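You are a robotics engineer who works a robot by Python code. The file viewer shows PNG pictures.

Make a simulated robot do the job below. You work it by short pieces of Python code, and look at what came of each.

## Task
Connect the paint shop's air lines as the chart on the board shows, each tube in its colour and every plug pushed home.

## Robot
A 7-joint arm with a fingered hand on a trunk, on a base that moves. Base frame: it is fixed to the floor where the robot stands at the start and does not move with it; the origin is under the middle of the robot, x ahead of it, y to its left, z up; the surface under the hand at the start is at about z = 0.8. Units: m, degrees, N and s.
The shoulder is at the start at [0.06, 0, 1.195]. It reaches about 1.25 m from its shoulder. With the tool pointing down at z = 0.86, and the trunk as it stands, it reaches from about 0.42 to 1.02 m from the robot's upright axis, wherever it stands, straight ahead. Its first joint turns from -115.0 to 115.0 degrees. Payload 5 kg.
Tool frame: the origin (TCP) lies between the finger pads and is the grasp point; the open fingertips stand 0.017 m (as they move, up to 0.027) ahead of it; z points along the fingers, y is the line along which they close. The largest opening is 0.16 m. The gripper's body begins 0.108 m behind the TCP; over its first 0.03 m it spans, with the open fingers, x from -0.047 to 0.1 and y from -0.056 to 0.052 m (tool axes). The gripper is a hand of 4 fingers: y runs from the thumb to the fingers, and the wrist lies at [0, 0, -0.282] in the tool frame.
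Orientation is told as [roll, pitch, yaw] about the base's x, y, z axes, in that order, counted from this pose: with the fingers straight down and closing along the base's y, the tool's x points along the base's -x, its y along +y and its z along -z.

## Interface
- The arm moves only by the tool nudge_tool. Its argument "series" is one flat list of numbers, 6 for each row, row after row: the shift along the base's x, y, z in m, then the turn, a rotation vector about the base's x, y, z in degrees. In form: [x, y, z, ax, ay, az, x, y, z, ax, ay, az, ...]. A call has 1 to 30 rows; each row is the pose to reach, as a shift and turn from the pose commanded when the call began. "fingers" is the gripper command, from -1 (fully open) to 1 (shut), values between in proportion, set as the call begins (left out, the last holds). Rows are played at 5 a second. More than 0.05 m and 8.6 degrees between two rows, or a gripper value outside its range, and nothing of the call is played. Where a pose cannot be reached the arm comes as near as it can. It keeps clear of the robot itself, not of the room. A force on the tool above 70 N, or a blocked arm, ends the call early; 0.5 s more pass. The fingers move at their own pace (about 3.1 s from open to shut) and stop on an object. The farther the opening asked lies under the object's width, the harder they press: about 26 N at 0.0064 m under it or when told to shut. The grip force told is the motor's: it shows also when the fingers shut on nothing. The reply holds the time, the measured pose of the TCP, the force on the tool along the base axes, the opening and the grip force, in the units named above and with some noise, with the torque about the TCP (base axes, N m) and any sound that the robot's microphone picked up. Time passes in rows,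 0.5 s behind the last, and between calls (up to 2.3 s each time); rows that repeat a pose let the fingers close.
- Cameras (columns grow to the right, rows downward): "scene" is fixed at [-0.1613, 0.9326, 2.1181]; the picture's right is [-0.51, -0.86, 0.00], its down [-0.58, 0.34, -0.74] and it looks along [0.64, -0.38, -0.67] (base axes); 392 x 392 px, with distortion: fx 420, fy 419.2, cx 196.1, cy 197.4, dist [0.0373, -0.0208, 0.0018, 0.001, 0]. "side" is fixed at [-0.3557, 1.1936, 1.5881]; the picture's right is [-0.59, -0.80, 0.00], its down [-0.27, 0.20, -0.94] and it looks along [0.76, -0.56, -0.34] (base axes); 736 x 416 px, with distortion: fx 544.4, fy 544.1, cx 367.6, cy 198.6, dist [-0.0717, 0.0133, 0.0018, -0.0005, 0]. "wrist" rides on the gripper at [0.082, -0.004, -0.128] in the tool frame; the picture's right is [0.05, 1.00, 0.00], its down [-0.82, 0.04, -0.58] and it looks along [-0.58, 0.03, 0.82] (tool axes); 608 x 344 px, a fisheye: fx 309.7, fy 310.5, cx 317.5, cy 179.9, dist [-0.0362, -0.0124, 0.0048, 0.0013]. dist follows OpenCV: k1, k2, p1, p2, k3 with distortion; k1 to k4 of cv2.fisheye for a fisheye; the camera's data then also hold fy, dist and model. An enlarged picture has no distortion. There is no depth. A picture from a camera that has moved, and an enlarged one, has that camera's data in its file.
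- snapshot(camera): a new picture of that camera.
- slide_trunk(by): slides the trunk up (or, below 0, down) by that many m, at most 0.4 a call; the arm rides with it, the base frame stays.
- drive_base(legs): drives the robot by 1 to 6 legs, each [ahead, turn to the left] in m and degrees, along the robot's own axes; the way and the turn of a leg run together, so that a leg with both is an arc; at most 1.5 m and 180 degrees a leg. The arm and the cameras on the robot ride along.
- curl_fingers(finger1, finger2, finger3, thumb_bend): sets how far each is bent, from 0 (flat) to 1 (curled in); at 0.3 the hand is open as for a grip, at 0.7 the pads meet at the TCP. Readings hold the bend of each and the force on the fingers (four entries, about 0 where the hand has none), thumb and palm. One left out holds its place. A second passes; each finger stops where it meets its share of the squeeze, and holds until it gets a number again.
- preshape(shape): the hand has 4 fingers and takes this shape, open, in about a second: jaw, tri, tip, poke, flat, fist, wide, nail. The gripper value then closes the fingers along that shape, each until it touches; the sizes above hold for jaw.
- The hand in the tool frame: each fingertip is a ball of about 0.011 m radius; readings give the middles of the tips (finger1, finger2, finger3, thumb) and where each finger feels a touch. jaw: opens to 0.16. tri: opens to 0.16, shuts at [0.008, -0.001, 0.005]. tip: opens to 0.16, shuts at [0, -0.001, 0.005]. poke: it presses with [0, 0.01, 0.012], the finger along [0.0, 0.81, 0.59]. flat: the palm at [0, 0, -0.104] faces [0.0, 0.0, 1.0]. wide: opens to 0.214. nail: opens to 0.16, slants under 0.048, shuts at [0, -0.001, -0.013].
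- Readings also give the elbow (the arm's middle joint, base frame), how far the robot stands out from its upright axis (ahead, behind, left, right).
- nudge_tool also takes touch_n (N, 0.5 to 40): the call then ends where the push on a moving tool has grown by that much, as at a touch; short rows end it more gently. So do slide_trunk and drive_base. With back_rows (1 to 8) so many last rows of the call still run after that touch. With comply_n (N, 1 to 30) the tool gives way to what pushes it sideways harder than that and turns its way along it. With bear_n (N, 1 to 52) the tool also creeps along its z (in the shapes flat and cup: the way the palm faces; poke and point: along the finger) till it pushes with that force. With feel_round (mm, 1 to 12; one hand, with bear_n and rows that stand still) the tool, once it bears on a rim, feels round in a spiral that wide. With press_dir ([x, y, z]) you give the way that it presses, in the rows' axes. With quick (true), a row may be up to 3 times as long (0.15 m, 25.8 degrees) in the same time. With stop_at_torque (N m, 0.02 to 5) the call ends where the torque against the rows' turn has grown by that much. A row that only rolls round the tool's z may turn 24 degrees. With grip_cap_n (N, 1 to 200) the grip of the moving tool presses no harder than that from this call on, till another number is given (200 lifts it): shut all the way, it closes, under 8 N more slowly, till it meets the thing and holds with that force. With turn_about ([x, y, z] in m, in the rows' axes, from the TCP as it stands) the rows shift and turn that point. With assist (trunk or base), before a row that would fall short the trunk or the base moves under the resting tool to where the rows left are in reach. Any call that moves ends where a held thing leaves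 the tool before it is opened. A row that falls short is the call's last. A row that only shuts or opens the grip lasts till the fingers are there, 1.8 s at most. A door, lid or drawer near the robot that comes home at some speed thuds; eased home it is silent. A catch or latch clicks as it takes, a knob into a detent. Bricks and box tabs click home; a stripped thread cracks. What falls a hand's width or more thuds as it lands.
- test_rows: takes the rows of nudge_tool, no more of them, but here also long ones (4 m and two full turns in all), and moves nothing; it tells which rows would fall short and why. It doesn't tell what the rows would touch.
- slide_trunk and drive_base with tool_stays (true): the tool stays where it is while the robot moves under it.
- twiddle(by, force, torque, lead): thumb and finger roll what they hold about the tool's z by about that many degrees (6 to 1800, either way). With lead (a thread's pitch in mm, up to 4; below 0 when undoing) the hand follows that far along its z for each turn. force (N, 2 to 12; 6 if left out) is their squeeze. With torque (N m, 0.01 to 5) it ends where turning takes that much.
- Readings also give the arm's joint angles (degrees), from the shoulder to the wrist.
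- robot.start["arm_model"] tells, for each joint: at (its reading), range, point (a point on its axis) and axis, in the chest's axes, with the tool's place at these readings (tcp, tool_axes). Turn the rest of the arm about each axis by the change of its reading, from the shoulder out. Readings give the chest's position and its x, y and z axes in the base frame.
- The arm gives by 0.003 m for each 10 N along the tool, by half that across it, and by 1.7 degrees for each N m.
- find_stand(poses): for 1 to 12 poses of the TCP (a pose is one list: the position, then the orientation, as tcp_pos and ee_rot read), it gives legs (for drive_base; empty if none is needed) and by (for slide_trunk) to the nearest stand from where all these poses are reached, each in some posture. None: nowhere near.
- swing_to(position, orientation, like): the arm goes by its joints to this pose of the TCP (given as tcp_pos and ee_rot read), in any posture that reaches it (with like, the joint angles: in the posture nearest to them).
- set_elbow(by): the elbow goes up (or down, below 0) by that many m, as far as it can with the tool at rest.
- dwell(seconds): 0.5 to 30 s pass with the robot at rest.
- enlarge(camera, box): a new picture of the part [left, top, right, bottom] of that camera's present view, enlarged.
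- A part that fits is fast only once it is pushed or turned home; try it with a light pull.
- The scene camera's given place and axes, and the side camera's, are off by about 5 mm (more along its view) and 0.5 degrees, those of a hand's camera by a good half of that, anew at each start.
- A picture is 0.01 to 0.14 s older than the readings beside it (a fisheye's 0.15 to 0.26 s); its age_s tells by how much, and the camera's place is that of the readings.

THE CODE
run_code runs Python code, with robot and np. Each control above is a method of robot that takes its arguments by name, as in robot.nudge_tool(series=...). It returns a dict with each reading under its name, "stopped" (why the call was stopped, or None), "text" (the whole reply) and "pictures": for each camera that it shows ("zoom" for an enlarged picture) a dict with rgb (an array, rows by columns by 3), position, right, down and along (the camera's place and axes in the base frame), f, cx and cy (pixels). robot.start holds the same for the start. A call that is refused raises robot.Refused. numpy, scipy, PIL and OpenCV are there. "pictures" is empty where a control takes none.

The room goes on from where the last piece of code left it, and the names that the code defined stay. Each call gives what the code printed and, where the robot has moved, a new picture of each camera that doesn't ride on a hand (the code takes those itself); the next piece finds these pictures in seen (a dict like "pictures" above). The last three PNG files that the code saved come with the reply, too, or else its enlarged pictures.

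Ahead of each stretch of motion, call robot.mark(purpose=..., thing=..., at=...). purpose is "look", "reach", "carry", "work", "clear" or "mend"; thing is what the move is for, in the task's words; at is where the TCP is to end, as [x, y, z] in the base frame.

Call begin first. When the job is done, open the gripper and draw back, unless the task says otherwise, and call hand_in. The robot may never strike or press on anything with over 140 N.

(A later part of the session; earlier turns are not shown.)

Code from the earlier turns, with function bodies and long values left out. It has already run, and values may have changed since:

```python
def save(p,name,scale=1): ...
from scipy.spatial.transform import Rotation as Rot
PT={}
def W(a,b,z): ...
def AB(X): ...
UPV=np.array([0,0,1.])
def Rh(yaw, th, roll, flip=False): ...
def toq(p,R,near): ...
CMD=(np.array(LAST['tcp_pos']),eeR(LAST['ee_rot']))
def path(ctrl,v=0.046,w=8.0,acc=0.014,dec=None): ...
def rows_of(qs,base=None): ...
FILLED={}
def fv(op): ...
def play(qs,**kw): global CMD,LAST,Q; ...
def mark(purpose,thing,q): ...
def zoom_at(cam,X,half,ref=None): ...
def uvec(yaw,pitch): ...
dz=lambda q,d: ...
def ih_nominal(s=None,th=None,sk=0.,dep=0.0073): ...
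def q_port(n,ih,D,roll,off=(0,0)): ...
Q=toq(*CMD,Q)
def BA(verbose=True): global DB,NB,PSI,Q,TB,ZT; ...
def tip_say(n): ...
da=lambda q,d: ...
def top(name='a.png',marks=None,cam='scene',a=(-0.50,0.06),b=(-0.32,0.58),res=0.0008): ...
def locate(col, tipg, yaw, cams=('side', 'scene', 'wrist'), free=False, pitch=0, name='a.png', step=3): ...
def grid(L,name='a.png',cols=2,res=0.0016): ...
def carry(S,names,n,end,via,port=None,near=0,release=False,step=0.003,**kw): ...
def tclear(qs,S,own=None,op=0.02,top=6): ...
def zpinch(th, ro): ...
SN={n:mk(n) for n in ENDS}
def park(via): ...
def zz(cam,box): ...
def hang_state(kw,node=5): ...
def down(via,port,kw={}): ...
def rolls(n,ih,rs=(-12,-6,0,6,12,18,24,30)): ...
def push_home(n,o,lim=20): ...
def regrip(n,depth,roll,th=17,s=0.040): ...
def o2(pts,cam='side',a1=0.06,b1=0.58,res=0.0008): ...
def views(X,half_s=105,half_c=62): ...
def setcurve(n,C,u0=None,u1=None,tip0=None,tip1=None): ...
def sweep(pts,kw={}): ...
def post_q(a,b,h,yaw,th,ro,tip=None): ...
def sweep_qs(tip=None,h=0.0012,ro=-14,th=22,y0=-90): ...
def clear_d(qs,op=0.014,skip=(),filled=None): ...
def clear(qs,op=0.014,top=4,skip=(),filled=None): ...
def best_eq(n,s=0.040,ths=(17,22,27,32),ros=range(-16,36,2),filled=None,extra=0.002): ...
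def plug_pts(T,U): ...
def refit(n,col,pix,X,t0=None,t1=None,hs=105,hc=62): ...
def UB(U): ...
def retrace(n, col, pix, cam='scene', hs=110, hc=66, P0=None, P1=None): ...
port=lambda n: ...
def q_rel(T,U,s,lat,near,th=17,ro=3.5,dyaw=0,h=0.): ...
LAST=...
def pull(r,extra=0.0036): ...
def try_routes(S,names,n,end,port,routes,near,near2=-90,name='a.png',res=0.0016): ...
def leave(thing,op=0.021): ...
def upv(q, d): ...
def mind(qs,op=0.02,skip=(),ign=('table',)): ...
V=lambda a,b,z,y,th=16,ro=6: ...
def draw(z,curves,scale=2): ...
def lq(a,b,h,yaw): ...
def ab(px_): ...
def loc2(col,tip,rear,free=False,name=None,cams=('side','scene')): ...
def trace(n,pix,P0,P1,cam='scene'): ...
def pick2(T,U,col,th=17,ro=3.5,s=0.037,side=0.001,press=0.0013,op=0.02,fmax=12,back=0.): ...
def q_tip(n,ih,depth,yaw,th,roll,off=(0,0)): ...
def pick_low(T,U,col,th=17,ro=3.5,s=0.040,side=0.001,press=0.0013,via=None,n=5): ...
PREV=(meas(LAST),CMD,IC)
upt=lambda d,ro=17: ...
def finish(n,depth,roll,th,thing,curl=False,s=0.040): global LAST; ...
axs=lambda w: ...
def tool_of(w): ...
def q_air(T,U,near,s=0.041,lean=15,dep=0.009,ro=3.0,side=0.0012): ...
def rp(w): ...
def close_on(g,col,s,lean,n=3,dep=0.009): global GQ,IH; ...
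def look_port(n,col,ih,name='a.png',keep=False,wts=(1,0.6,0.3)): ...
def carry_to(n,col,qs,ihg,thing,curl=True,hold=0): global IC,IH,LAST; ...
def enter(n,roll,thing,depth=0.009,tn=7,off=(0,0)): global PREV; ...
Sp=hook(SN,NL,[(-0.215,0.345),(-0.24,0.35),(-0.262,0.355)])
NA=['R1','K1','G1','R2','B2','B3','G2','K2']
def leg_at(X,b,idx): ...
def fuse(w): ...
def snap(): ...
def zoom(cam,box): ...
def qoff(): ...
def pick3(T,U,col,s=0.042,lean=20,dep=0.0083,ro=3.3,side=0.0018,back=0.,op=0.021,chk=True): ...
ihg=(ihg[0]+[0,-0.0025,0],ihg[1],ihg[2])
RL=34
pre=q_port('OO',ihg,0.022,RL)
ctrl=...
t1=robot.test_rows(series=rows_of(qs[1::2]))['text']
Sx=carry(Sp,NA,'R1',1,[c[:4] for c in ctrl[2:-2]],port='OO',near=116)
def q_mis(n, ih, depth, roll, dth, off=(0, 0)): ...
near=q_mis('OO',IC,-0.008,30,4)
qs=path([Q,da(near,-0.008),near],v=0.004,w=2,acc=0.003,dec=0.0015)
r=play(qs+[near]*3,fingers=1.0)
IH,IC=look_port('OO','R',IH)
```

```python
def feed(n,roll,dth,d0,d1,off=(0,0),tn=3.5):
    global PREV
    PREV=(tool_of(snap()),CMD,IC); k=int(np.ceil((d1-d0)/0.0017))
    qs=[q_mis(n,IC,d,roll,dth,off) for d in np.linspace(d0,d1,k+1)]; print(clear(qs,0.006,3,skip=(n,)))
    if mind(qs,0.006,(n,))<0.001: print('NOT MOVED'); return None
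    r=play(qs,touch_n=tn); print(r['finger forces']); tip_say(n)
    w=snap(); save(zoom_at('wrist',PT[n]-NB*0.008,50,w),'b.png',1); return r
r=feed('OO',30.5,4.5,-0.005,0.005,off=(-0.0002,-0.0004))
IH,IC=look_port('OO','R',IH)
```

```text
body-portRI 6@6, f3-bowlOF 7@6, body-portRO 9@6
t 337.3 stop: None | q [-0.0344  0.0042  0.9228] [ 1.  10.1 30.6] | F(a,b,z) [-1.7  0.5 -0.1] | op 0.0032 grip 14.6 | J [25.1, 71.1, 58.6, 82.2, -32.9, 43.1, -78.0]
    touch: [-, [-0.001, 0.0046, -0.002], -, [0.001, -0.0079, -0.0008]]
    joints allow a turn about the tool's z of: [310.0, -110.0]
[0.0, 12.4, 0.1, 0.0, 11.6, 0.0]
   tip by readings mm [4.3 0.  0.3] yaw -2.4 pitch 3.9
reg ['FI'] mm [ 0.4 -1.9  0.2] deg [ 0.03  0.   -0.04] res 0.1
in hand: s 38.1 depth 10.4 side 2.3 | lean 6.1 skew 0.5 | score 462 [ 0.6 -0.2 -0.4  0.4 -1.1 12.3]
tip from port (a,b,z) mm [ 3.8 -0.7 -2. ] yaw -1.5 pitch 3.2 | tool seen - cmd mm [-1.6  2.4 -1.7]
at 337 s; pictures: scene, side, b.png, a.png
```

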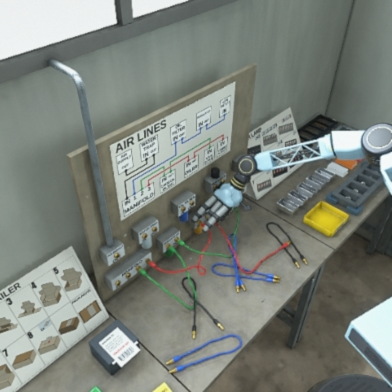

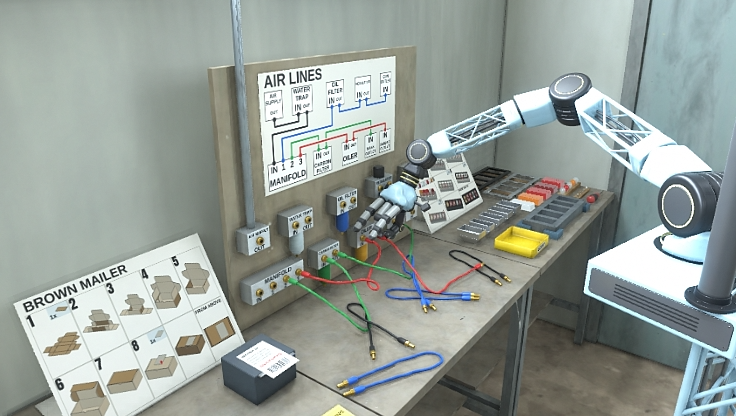

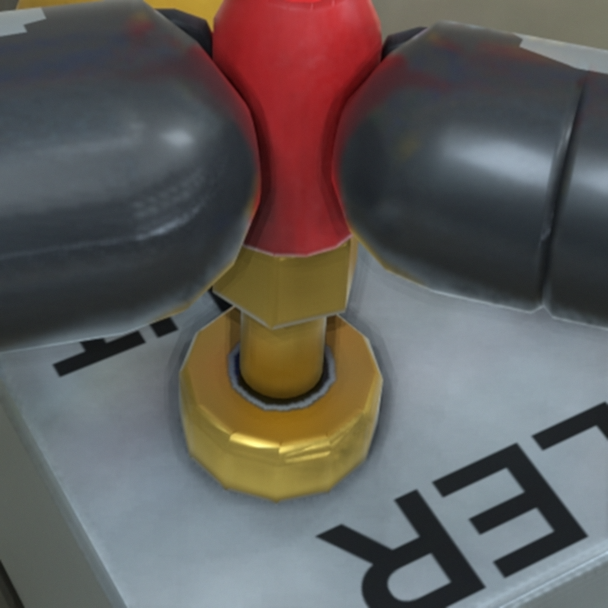

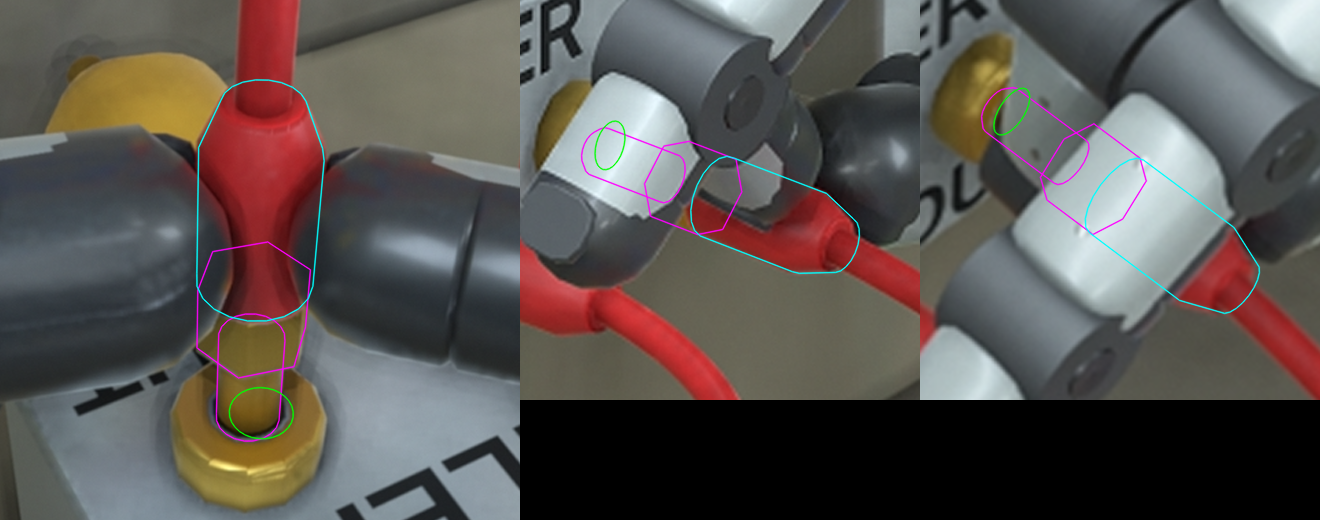

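```python
def deepen(n,up,th,roll,d=0.0115):
    q0=Q.copy(); ro=np.radians(q0[5]); dv=np.r_[0,-np.sin(ro)*up,np.cos(ro)*up,0,0,0]
    q2=q0+dv; q2[0]+=d; q2[4]=th; q2[5]=roll; q2[3]=0.5*q0[3]; q2[1:3]+=0.010*np.radians(roll-q0[5])*np.array([-np.cos(ro),-np.sin(ro)])
    q1=q0+(q2-q0)*0.25+dv*0.75; q1[0]=q0[0]+0.0015
    qs=[(q0+q1)/2,q1]+[q1+(q2-q1)*i/6 for i in range(1,7)]
    print(clear(qs,0.006,4,skip=(n,)))
    r=play(qs,touch_n=15); print(r['finger forces'])
    w=snap(); save(zoom_at('wrist',PT[n]-NB*0.008,50,w),'b.png',1); return r
r=deepen('OO',0.0024,18,36)
```

```text
f3-blkOF 1@7, f3-bowlOF 4@7, body-portRI 6@5, body-portRO 10@0
t 339.4 stop: None | q [-0.0243  0.0023  0.9262] [ 0.5 17.8 36.1] | F(a,b,z) [-7.   0.9  0.8] | op 0.0019 grip 26.4 | J [29.1, 73.1, 60.8, 86.0, -32.6, 33.5, -78.7]
    touch: [-, [0.0018, 0.0052, -0.0013], -, [0.002, -0.008, -0.0011]]
    joints allow a turn about the tool's z of: [320.0, -110.0]
[0.1, 23.2, 0.0, 0.0, 22.1, 0.1]
at 340 s; pictures: scene, side, b.png
```

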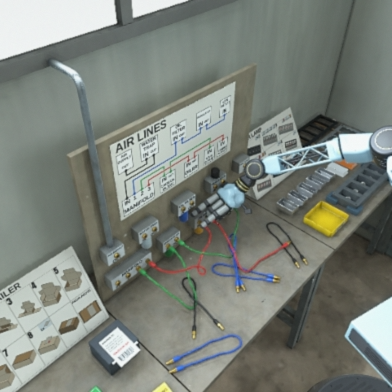

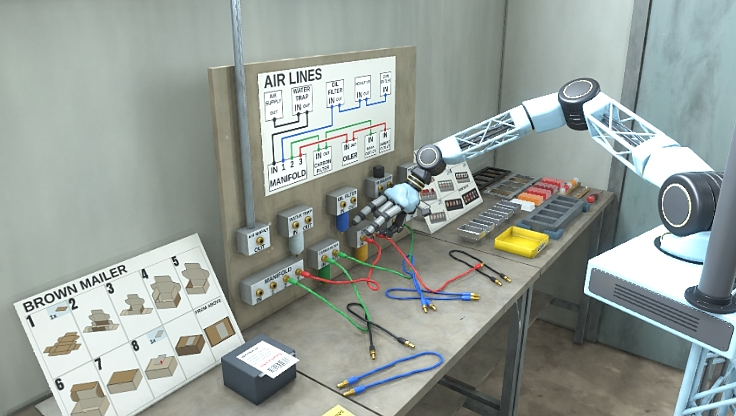

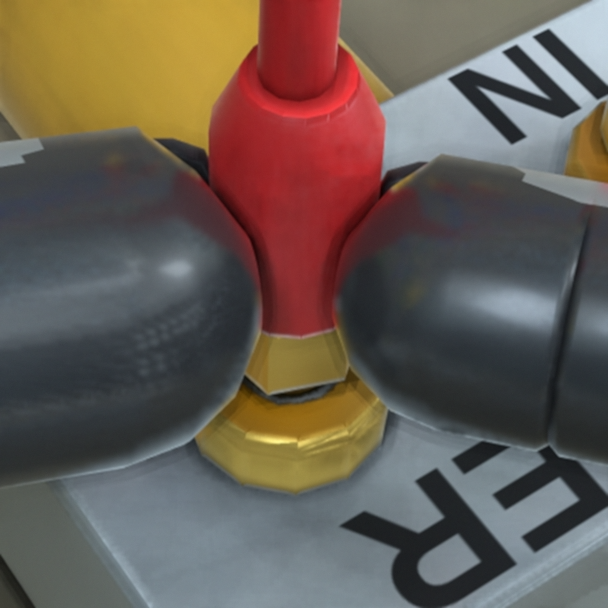

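```python
r=finish('OO',0.011,38,30,'red plug into the oiler OUT: push home',s=0.041)
```

```text
f3-blkOF 10@0, f3-bowlOF 10@0, f2tip-plugOI 13@0 | home f3-bowlOF 5@0, f3-blkOF 6@0, f2tip-plugOI 14@0
t 343.2 stop: None | q [-0.0314  0.0113  0.9165] [ 0.4 30.1 38.2] | F(a,b,z) [-0.2 -0.9 -0.3] | op 0.0207 grip 0.1 | J [31.0, 70.5, 56.7, 96.7, -35.2, 11.8, -74.1]
    joints allow a turn about the tool's z of: [340.0, -130.0]
t 345.0 stop: None | q [-0.0312  0.0109  0.9162] [ 0.3 30.  38.2] | F(a,b,z) [-0.2  0.3 -0.6] | op 0.0068 grip 26.5 | J [31.0, 70.5, 56.7, 96.6, -35.2, 11.9, -74.1]
    mean force: [0.17, -0.23, -0.23]
    touch: [-, [-0.0008, 0.0041, -0.0132], -, [0.0002, -0.0087, -0.0146]]
    joints allow a turn about the tool's z of: [340.0, -130.0]
[0.0, 21.9, 0.0, 0.1, 23.0, 0.0] [-0.0002, 0.0115, -0.0124] [-0.0001, -0.0183, -0.0152]
t 346.7 stop: None | q [-0.0251  0.0109  0.9148] [ 0.2 30.  38.2] | F(a,b,z) [-24.2  -1.1  -0.2] | op 0.0083 grip 26.3 | J [30.5, 71.1, 56.8, 95.3, -35.2, 12.6, -74.2]
    touch: [-, [-0.0005, 0.0051, -0.0143], -, [0.0, -0.0084, -0.0143]]
    joints allow a turn about the tool's z of: [330.0, -120.0]
    heard: snap
[0.0, 26.7, 0.0, 0.0, 28.3, 0.0]
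t 347.7 stop: None | q [-0.027   0.0101  0.9166] [ 0.5 30.2 38.2] | F(a,b,z) [ 4.1  0.6 -0.2] | op 0.0065 grip 26.2 | J [30.8, 70.8, 56.8, 96.1, -35.3, 12.2, -74.3]
    touch: [-, [0.0001, 0.0047, -0.0131], -, [-0.0003, -0.0087, -0.0136]]
    joints allow a turn about the tool's z of: [340.0, -130.0]
SNAPPED
at 348 s; pictures: scene, side, b.png
```

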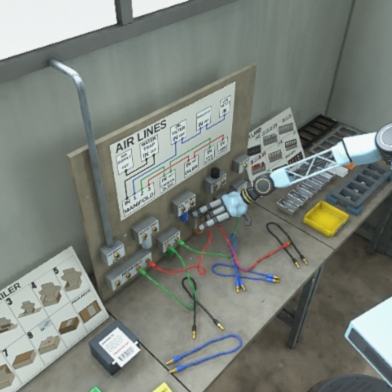

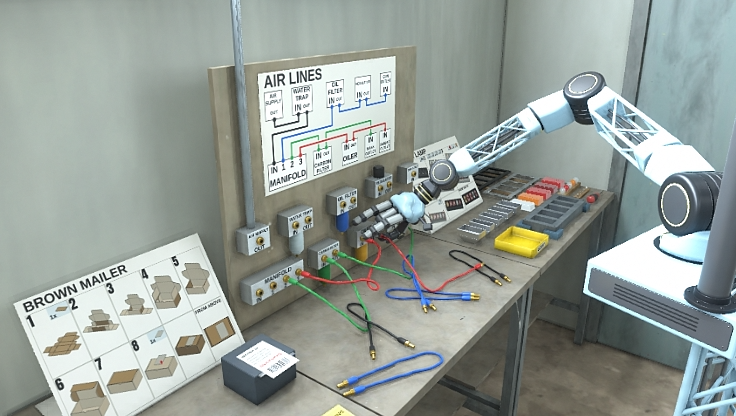

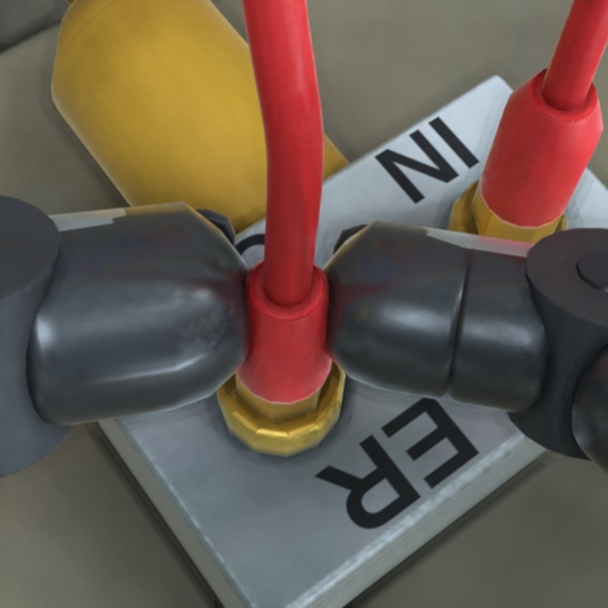

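```python
FILLED['OO']='R'
X=W(-0.23,-0.08,0.82); save(zoom_at('side',X,70),'a.png',2); top('c.png'); save(zoom_at('side',W(-0.22,0.28,0.82),70),'b.png',2)
```

```text
at 348 s; pictures: a.png, c.png, b.png
```

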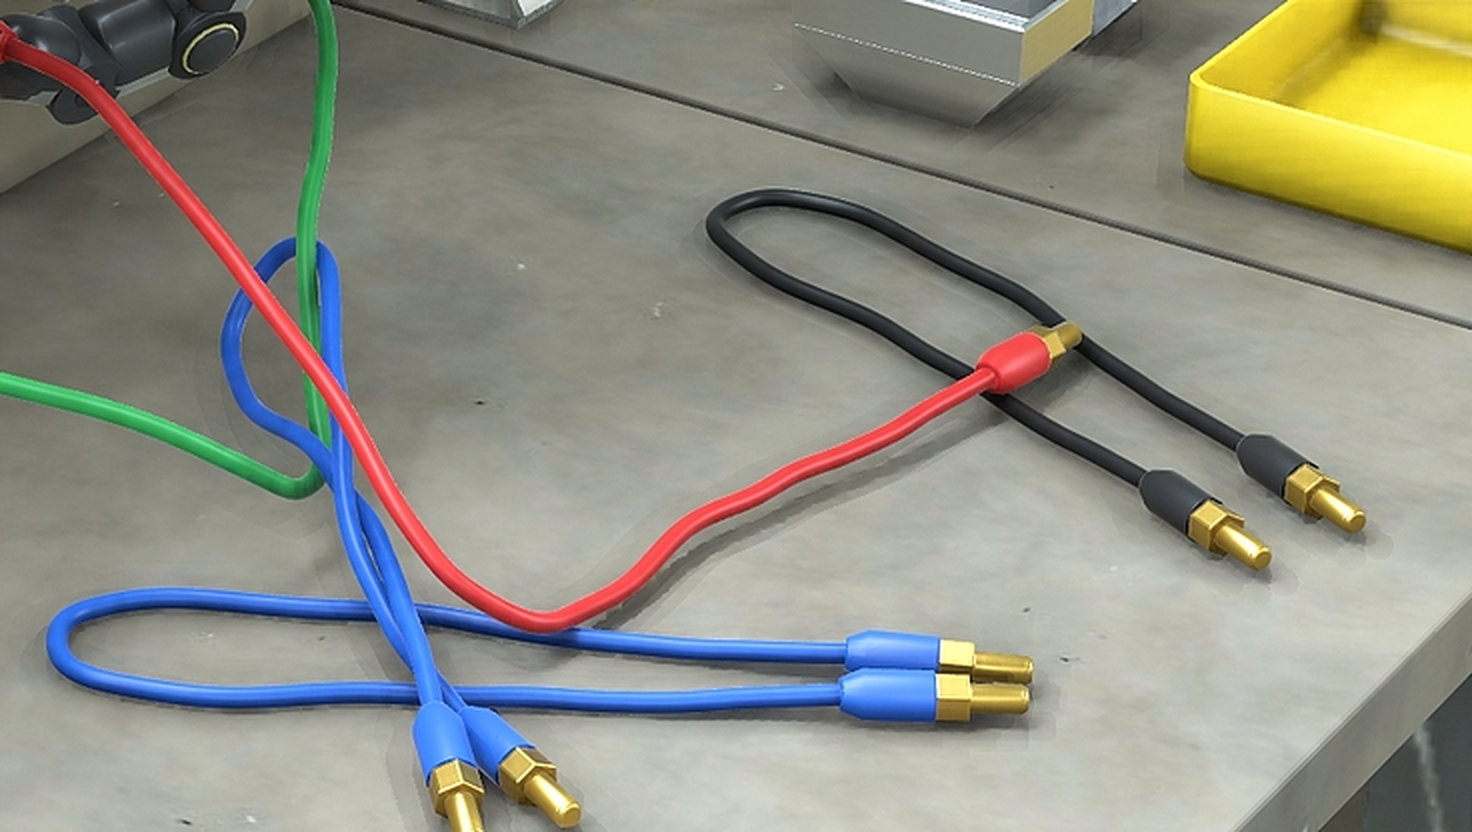

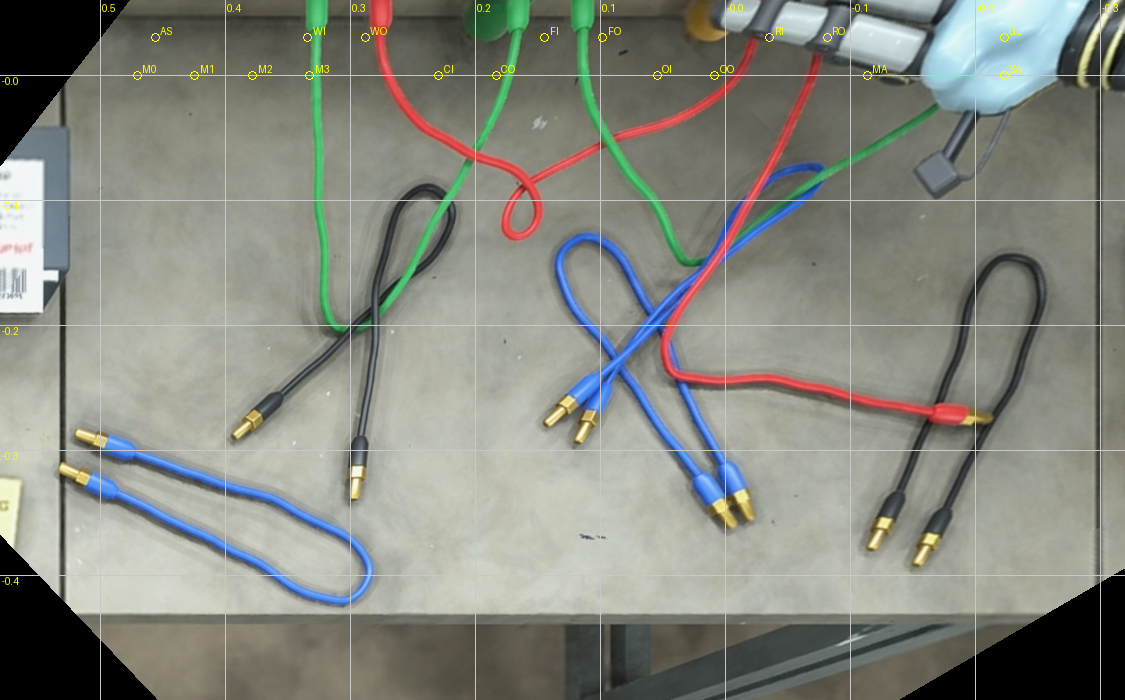

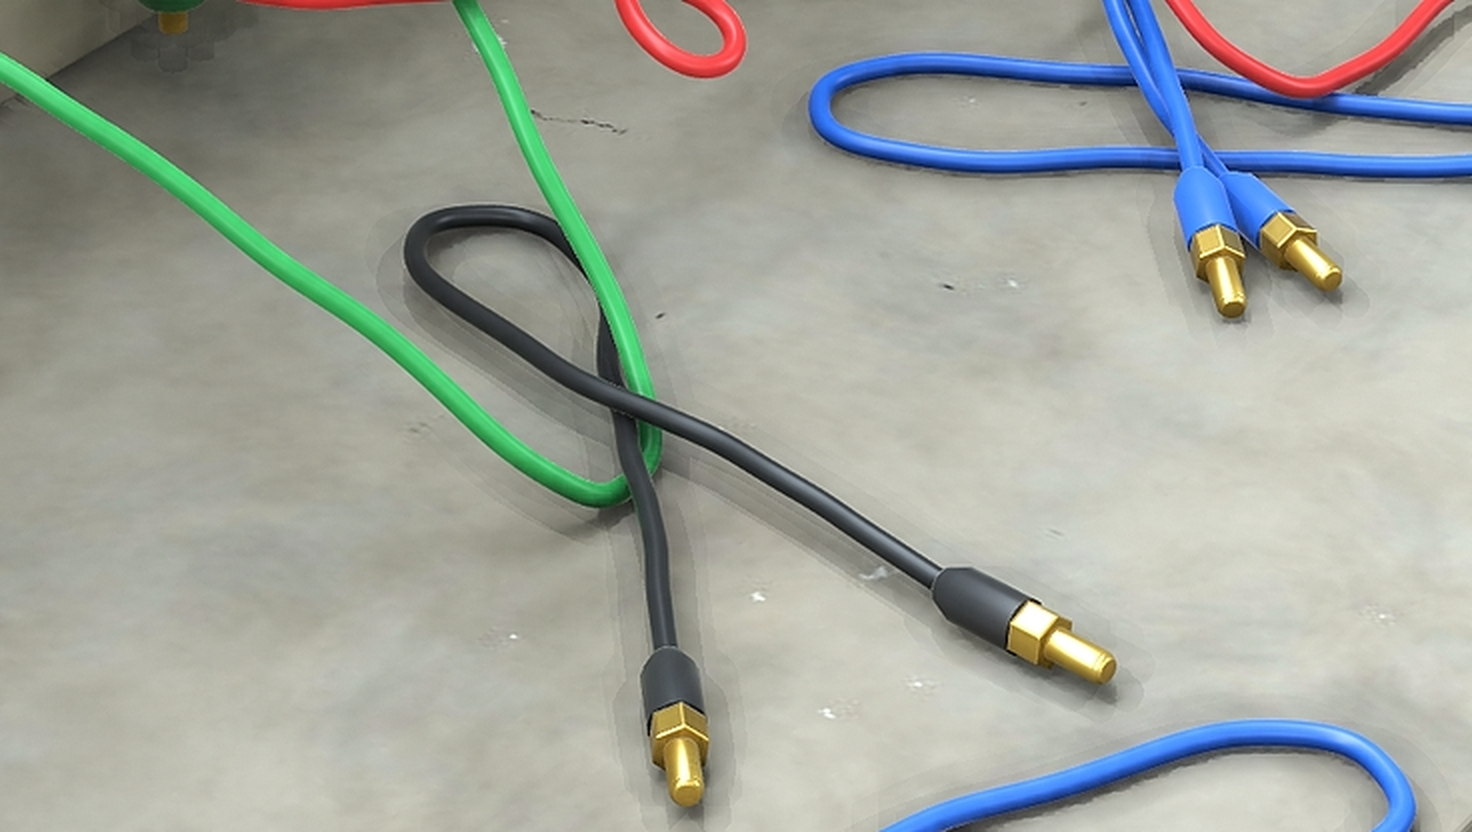

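```python
T,U=loc2('R',(992,419),(932,412),free=True,name='c.png')
g=q_air(T,U,-95,s=0.042,lean=20,dep=0.0088); hv=dz(g,0.026)
SN['R1']=Sx['R1']
qs=path([Q,da(upv(Q,0.03),-0.006),Q+[-0.09,-0.05,0.07,-25,-8,-14],V(-0.24,-0.14,0.95,-80,17,7),dz(hv,0.04),hv])
print(len(qs),g,clear(qs[1:],0.021,4,skip=('OO',)),'|',tclear(qs[1:],{k:SN[k] for k in('G2','B3','R2')}))
t1=robot.test_rows(series=rows_of(qs))['text']; print(t1[:100])
if mind(qs[1:],0.021,('OO',))>0.003 and t1.startswith('every'):
    r=leave('red plug in the oiler OUT',0.021)
    mark('reach','red free plug',g)
    r=play(qs+[qs[-1]])
    T,U,H=locate('R',AB(T),Q[3],cams=('wrist','side'),free=True,pitch=np.degrees(np.arcsin(U[2])),step=2)
    save(snap(),'b.png',2)
```

```text
R tip [-0.2769 -0.208   0.8094] yaw -95.4 pitch -3.8 score 769
17 [ -0.2725  -0.1669   0.821  -95.368   16.1559   3.    ] f3-blkOF 17@0, th-tubeMA 18@0, f3-portFO 21@0, f3-bowlOF 29@0 | th-G2[2] 4
every row is in reach
fingertips at the last pose, as now bent (base frame): [[0.746, 0.059, 0.827],
t 349.8 stop: None | q [-0.0271  0.01    0.9164] [ 0.4 30.  38.3] | F(a,b,z) [0.1 0.4 0.3] | op 0.0223 grip 0.1 | J [30.8, 70.8, 56.8, 95.9, -35.2, 12.3, -74.2]
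    mean force: [0.3, -0.09, 0.23]
    joints allow a turn about the tool's z of: [330.0, -130.0]
[0.0, 0.0, 0.0, 0.0, 0.0, 0.0]
t 354.0 stop: None | q [-0.2718 -0.166   0.847 ] [-94.9  16.    3.3] | F(a,b,z) [0.1 0.6 0.5] | op 0.022 grip 0.0 | J [-26.9, 47.0, -22.2, 116.0, -0.1, 16.2, 1.3]
    joints allow a turn about the tool's z of: [230.0, -230.0]
R tip [-0.2785 -0.2059  0.8116] yaw -95.4 pitch -2.7 score 814
at 354 s; pictures: scene, side, c.png, a.png, b.png
```

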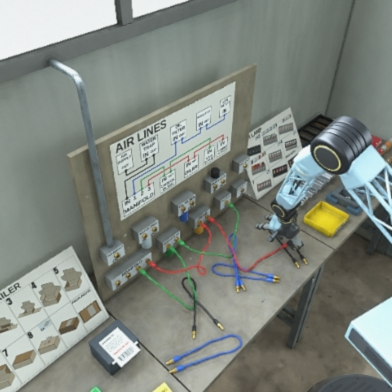

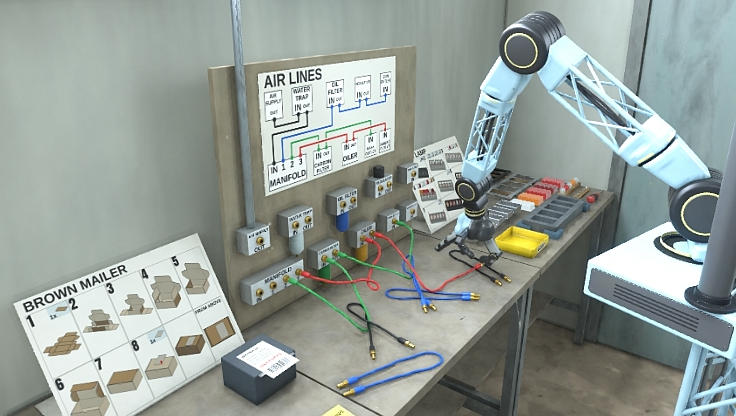

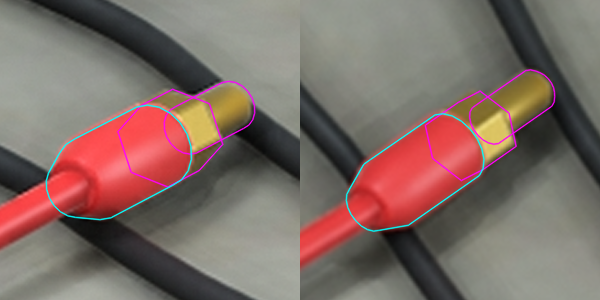

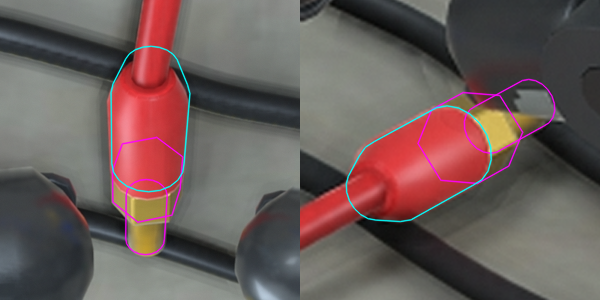

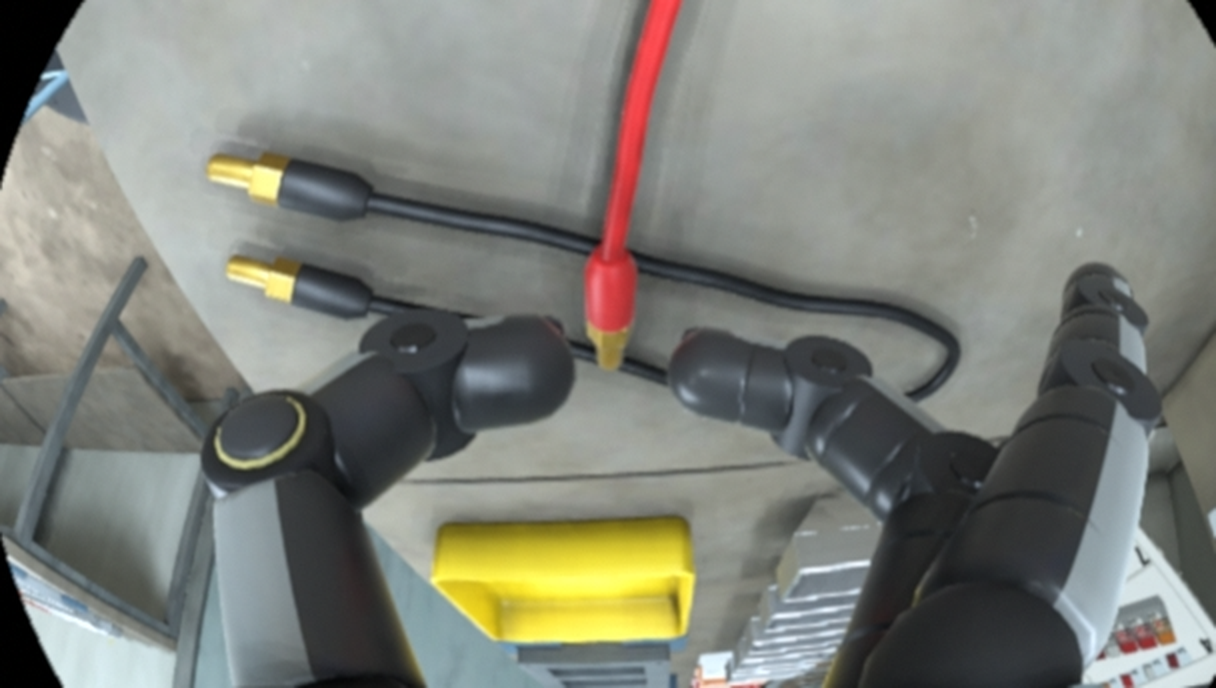

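```python
T=T+UPV*-0.0012+U*0.001; U=uvec(-95.4,-3.8)
r=pick3(T,U,'R',s=0.042,lean=20,dep=0.0085)
for s,le in((0.042,15),(0.038,6)):
  for ro in(14,18,22,26,30,34): print(s,le,ro,clear(q_port('SA',ih_nominal(s,le,dep=0.011),-0.011 if le>10 else -0.004,ro),0.006,3,('SA',)))
best_eq('SA',ths=(22,27))
```

```text
grasp [ -0.2741  -0.1665   0.8217 -95.4     16.2      3.3   ] thtip-table 9@5, f1-table 9@5, f2tip-table 11@5, th-table 13@5
t 355.6 stop: None | q [-0.2745 -0.1653  0.8209] [-94.9  16.    3.3] | F(a,b,z) [0.2 0.2 0.2] | op 0.022 grip 0.1 | J [-26.5, 49.6, -21.5, 115.6, 0.3, 14.0, 1.6]
    joints allow a turn about the tool's z of: [230.0, -230.0]
[0.0, 0.1, 0.0, 0.0, 0.0, 0.1]
t 357.5 stop: None | q [-0.2738 -0.1645  0.8227] [-95.   15.9   3.7] | F(a,b,z) [ 2.  -0.2  1.4] | op 0.0041 grip 26.2 | J [-26.4, 49.4, -21.4, 115.8, 0.3, 13.7, 1.6]
    mean force: [-0.01, 0.1, 0.61]
    touch: [[0.0334, 0.1051, 0.008], [-0.0023, 0.0047, -0.0031], -, [-0.0027, -0.0085, -0.0021]]
    joints allow a turn about the tool's z of: [230.0, -230.0]
[2.6, 21.1, 0.1, 0.0, 20.5, 0.0] [-0.0003, 0.012, -0.0116] [0.0001, -0.0166, -0.0118]
in hand: s 43.8 depth 10.1 side 2.8 | lean 14.7 skew 1.5 | score 388 [ 2.3 -2.9 -0.9 -1.5  3.3 77.5]
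0.042 15 14 body-portGU 10@0, f3-blkMA 12@0, f3-portGU 17@0
0.042 15 18 body-portGU 9@0, f3-portGU 16@0, f3-blkGU 17@0
0.042 15 22 body-portGU 9@0, f3-blkGU 16@0, f3-portGU 16@0
0.042 15 26 body-portGU 11@0, f3-blkGU 14@0, f3-portGU 15@0
0.042 15 30 f3-blkGU 13@0, body-portGU 14@0, f3-portGU 16@0
0.042 15 34 f3-blkGU 12@0, f3-portGU 16@0, body-blkGU 18@0
0.038 6 14 body-portGU -3@0, body-blkGU 4@0, f3-portGU 7@0
0.038 6 18 body-portGU -5@0, body-blkGU 4@0, f3-portGU 5@0
0.038 6 22 body-portGU -5@0, body-blkGU 4@0, f3-portGU 5@0
0.038 6 26 body-portGU -2@0, body-blkGU 4@0, f3-portGU 7@0
0.038 6 30 body-portGU 4@0, body-blkGU 4@0, f3-blkGU 8@0
0.038 6 34 body-blkGU 4@0, f3-blkGU 7@0, f3-portGU 11@0
SA th 22 best roll 26 body-portGU 16@0, f3-blkGU 17@0, thtip-blkSA 20@0 | ok [14, 16, 18, 20, 22, 24, 26, 28, 30, 32, 34]
SA th 27 best roll 28 thtip-blkSA 20@0, f2tip-blkSA 21@0, f3-blkGU 21@0 | ok [12, 14, 16, 18, 20, 22, 24, 26, 28, 30, 32, 34]
at 358 s; pictures: scene, side, a.png
```

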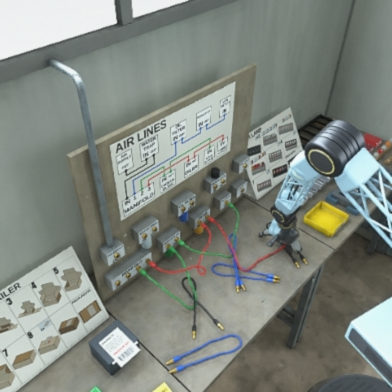

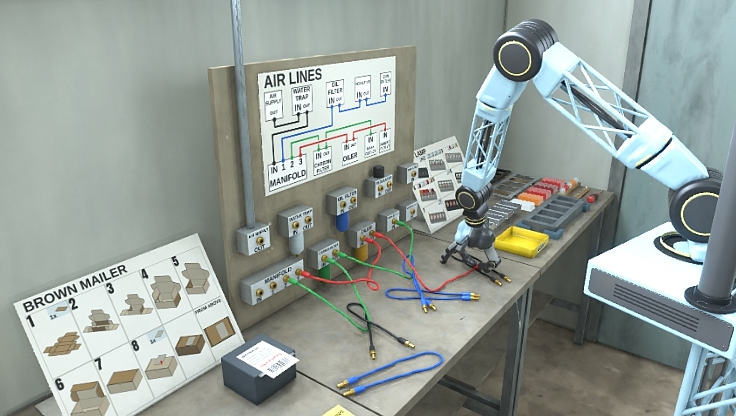

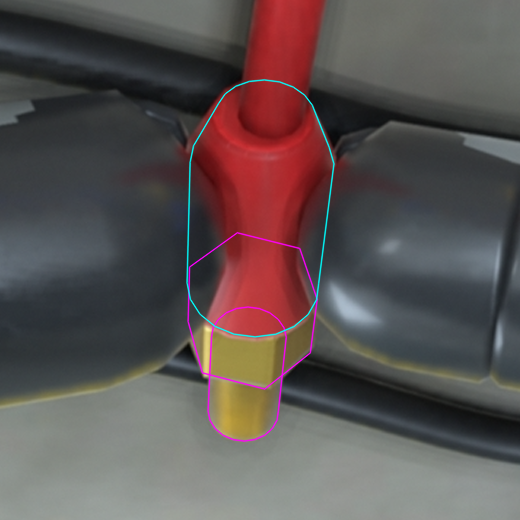

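```python
def ihn(s,lean,dep=0.0105,side=0.0025): t,u,h=ih_nominal(s,lean,dep=dep); return t+np.array([0,-side,0]),u,h
ihg=ihn(0.043,12); RL=31
pre=q_port('SA',ihg,0.017,RL)
qs=path([Q,dz(Q,0.03),V(-0.24,-0.19,0.90,-65,15,10),V(-0.16,-0.225,0.935,-15,13,25),da(pre,-0.03),pre],v=0.04,w=8,acc=0.009)
print(len(qs),clear(qs,0.006,5),'|',tclear(qs[3:],{k:SN[k] for k in('G2','B3')}))
t1=robot.test_rows(series=rows_of(qs))['text']; print(t1[:100])
if t1.startswith('every'): r=carry_to('SA','R',qs,ihg,'red free plug to the sander outlet')
```

```text
18 f1-table 15@0, thtip-table 15@0, f2tip-table 16@0, th-table 19@0, f2-table 23@0 | 
every row is in reach
fingertips at the last pose, as now bent (base frame): [[0.824, 0.106, 0.964],
t 361.7 stop: None | q [-0.0604 -0.2256  0.9257] [-0.  11.7 31.2] | F(a,b,z) [-0.7  0.2 -0.2] | op 0.0035 grip 26.3 | J [35.7, 68.6, 49.8, 75.2, -16.0, 50.9, -103.1]
    touch: [-, [-0.0003, 0.005, -0.0032], -, [-0.0032, -0.0084, -0.0013]]
    joints allow a turn about the tool's z of: [320.0, -90.0]
[0.0, 20.6, 0.1, 0.0, 20.2, 0.0]
[0.0, 20.6, 0.1, 0.0, 20.3, 0.0] [[0.0305, 0.1247, -0.0153], [-0.0003, 0.012, -0.0116], [-0.0294, 0.1099, -0.0025], [0.0001, -0.0166, -0.0118]]
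reg ['SA'] mm [ 2.3 -0.5  0.2] deg [ 0.01  0.04 -0.01] res 0.1
in hand: s 42.2 depth 9.9 side 2.7 | lean 13.4 skew 1.0 | score 565 [-1.1 -0.2  0.5 -1.  -1.4 43.4]
tip from port (a,b,z) mm [-18.9   2.8  -0.4] yaw 0.0 pitch -2.0 | tool seen - cmd mm [-0.8  3.2  0.7]
at 363 s; pictures: scene, side, a.png
```

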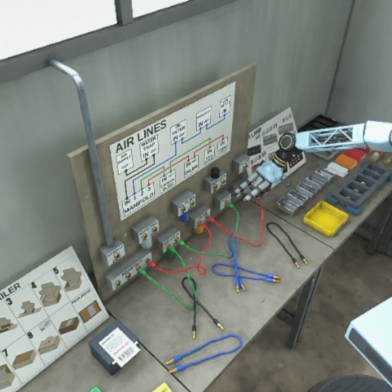

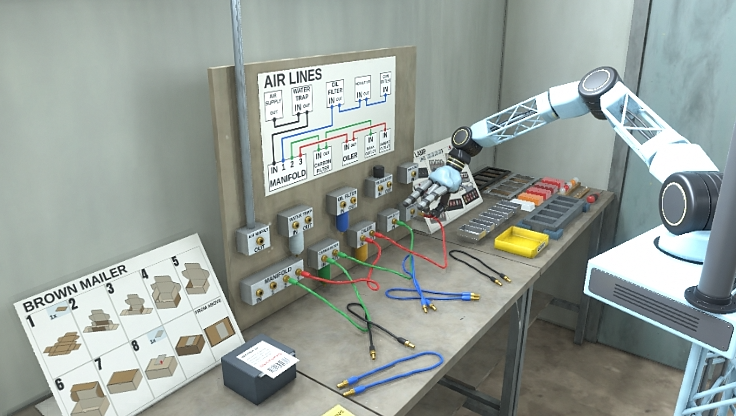

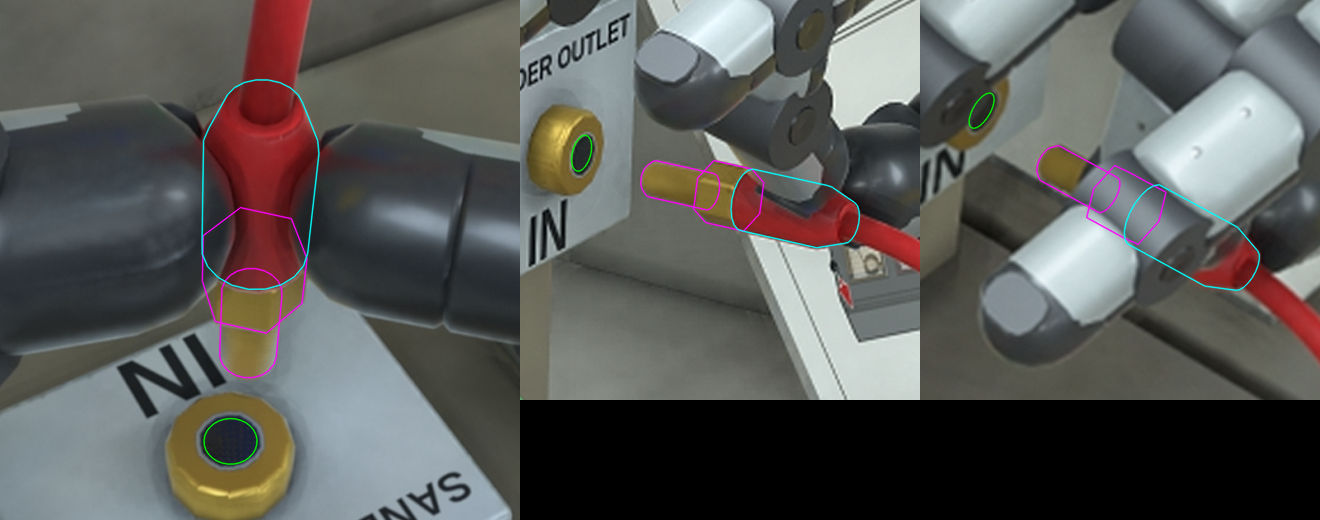

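```python
r,o=enter('SA',31,'red plug into the sander outlet',depth=0.015,tn=11)
```

```text
17 end [-0.0265 -0.2293  0.9241  1.1705 14.3184 31.    ] f3-blkGU 8@16, body-portGU 11@16, f3-portGU 12@16, body-blkGU 12@16
t 366.7 stop: None | q [-0.0299 -0.229   0.9244] [ 1.2 14.  30.9] | F(a,b,z) [-7.8 -0.7 -0.6] | op 0.1287 grip 20.7 | J [33.5, 70.8, 50.0, 69.8, -16.2, 51.9, -104.3]
    touch: [-, [0.0009, 0.005, -0.0023], -, [0.0001, -0.0083, -0.0014]]
    joints allow a turn about the tool's z of: [320.0, -80.0]
   tip by readings mm [11.9 -0.5  0.4] yaw 0.1 pitch 0.0
[0.0, 20.4, 0.0, 0.0, 20.9, 0.0]
at 367 s; pictures: scene, side, b.png
```

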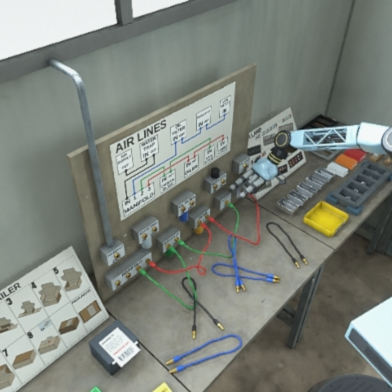

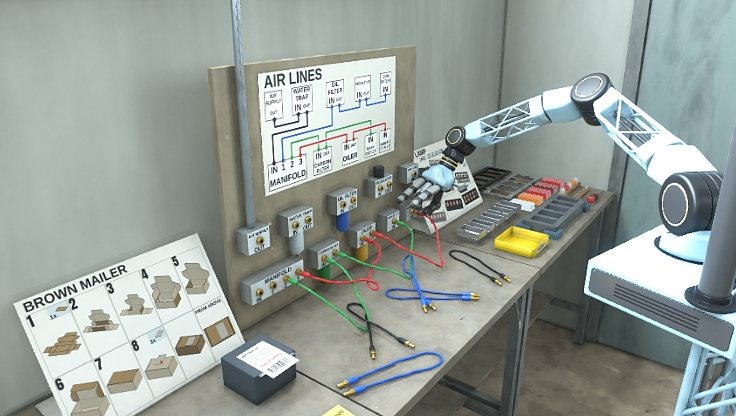

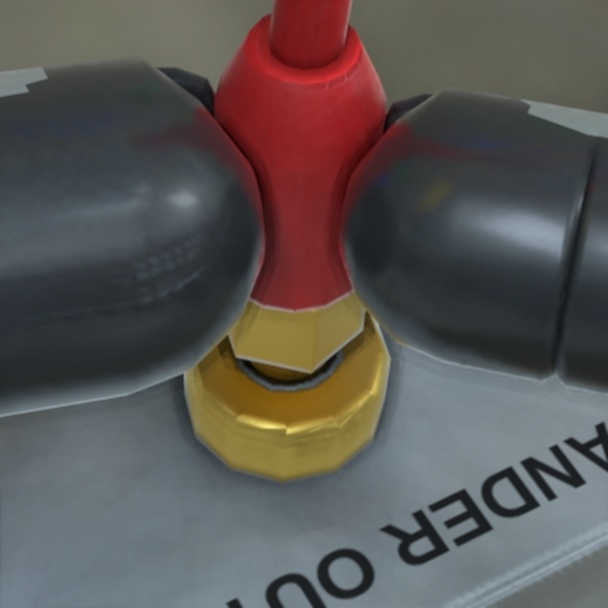

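```python
def finish(n,depth,roll,th,thing,curl=False,s=0.040):
    global LAST
    P_=AB(PT[n]); of=UB(CMD[1]@(IC[0]-IH[0])); ro=np.radians(roll); print('offset',np.round(of*1e3,1))
    gq=np.array([depth-s,P_[1]+0.002*np.cos(ro)-0.8*of[1],P_[2]+0.002*np.sin(ro)+0.0003-0.8*of[2],0,th,roll]); home=da(gq,0.0155-depth)
    print(clear(gq,0.02,3,skip=(n,)), '| home', clear(da(home,0.002),0.012,3,skip=(n,)))
    mark('work',thing,home)
    r=play([Q]+path([Q,gq],v=0.005,w=3,acc=0.004),fingers=fv(0.020))
    r=play([gq]*2,fingers=1.0); print(r['finger forces'],r['fingertips'][1],r['fingertips'][3])
    if min(r['finger forces'][1],r['finger forces'][4])<8: return r
    if curl: LAST=robot.curl_fingers(finger1=0.0,finger3=0.0)
    d=0.0155-depth+0.0095; k=int(np.ceil(d/0.002))
    r=play([da(gq,d*i/k) for i in range(1,k+1)],touch_n=26); print(r['finger forces'])
    if 'snap' in r['text']: r=pull(r); print('SNAPPED')
    w=snap(); save(zoom_at('wrist',W(*Q[:3]),80,w),'b.png',1)
    return r
r=finish('SA',0.010,29,22,'red plug into the sander outlet: push home')
```

```text
offset [-0.8  3.3  0.5]
f3-blkGU 22@0, body-portGU 25@0, thtip-blkSA 27@0 | home f3-blkGU 15@0, body-portGU 18@0, thtip-blkSA 20@0
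t 369.4 stop: None | q [-0.0308 -0.2233  0.9154] [ 0.  21.9 29.1] | F(a,b,z) [-0.2 -0.2  0.5] | op 0.019 grip 0.0 | J [36.6, 68.7, 50.0, 79.4, -16.9, 37.0, -102.9]
    joints allow a turn about the tool's z of: [320.0, -90.0]
t 371.0 stop: None | q [-0.0306 -0.2228  0.9153] [ 0.  21.8 29.3] | F(a,b,z) [1.3 0.5 0.2] | op 0.0074 grip 26.3 | J [36.6, 68.7, 50.0, 79.3, -16.9, 37.1, -102.9]
    mean force: [0.3, 0.54, 0.04]
    touch: [-, [-0.0006, 0.0067, -0.013], -, [0.0002, -0.0085, -0.0142]]
    joints allow a turn about the tool's z of: [320.0, -90.0]
[0.0, 22.1, 0.1, 0.0, 21.8, 0.1] [-0.0002, 0.0134, -0.0124] [0.0003, -0.0168, -0.015]
t 372.8 stop: None | q [-0.0233 -0.2239  0.9145] [ 0.  21.9 29.1] | F(a,b,z) [-22.7   0.8  -0.3] | op 0.0083 grip 26.8 | J [35.8, 69.3, 49.9, 77.8, -16.9, 37.7, -102.9]
    touch: [-, [0.0005, 0.0064, -0.0142], -, [0.0004, -0.0068, -0.0149]]
    joints allow a turn about the tool's z of: [320.0, -90.0]
    heard: snap
[0.1, 25.3, 0.0, 0.0, 25.0, 0.0]
t 373.8 stop: None | q [-0.0258 -0.2235  0.9155] [ 0.2 22.1 29.2] | F(a,b,z) [ 8.4 -0.   0.1] | op 0.007 grip 26.0 | J [36.2, 68.9, 50.0, 78.7, -16.9, 37.2, -102.9]
    touch: [-, [0.0003, 0.0065, -0.0125], -, [-0.0005, -0.0071, -0.0145]]
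    joints allow a turn about the tool's z of: [320.0, -90.0]
SNAPPED
at 374 s; pictures: scene, side, b.png
```

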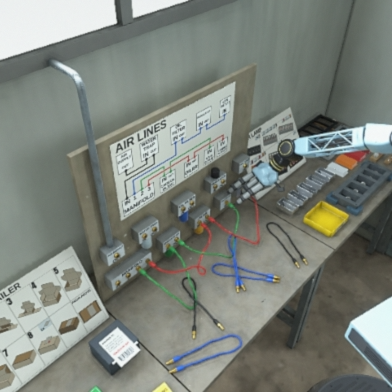

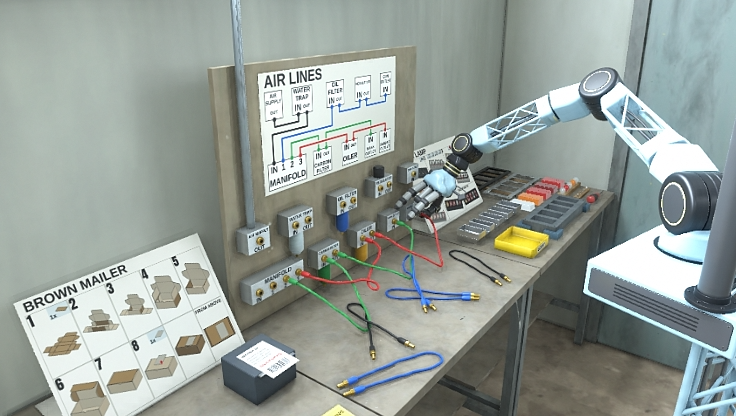

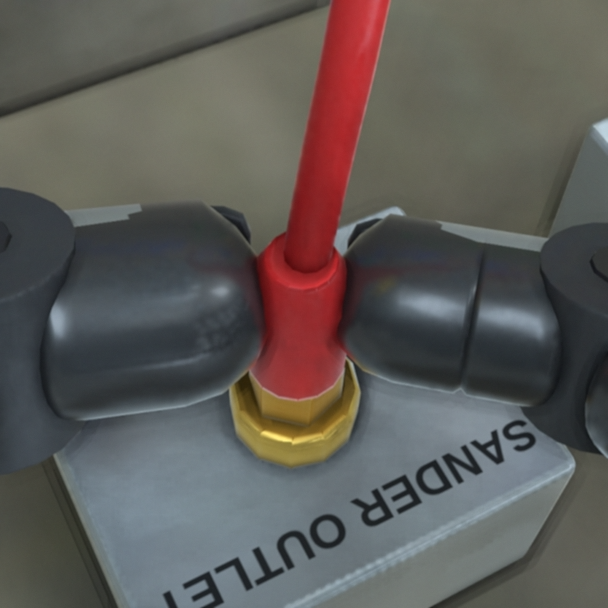

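```python
FILLED['SA']='R'
top('c.png'); save(zoom('side',[250,215,540,380]),'a.png',2); save(zoom('scene',[130,215,320,385]),'b.png',3)
```

```text
at 374 s; pictures: c.png, a.png, b.png
```

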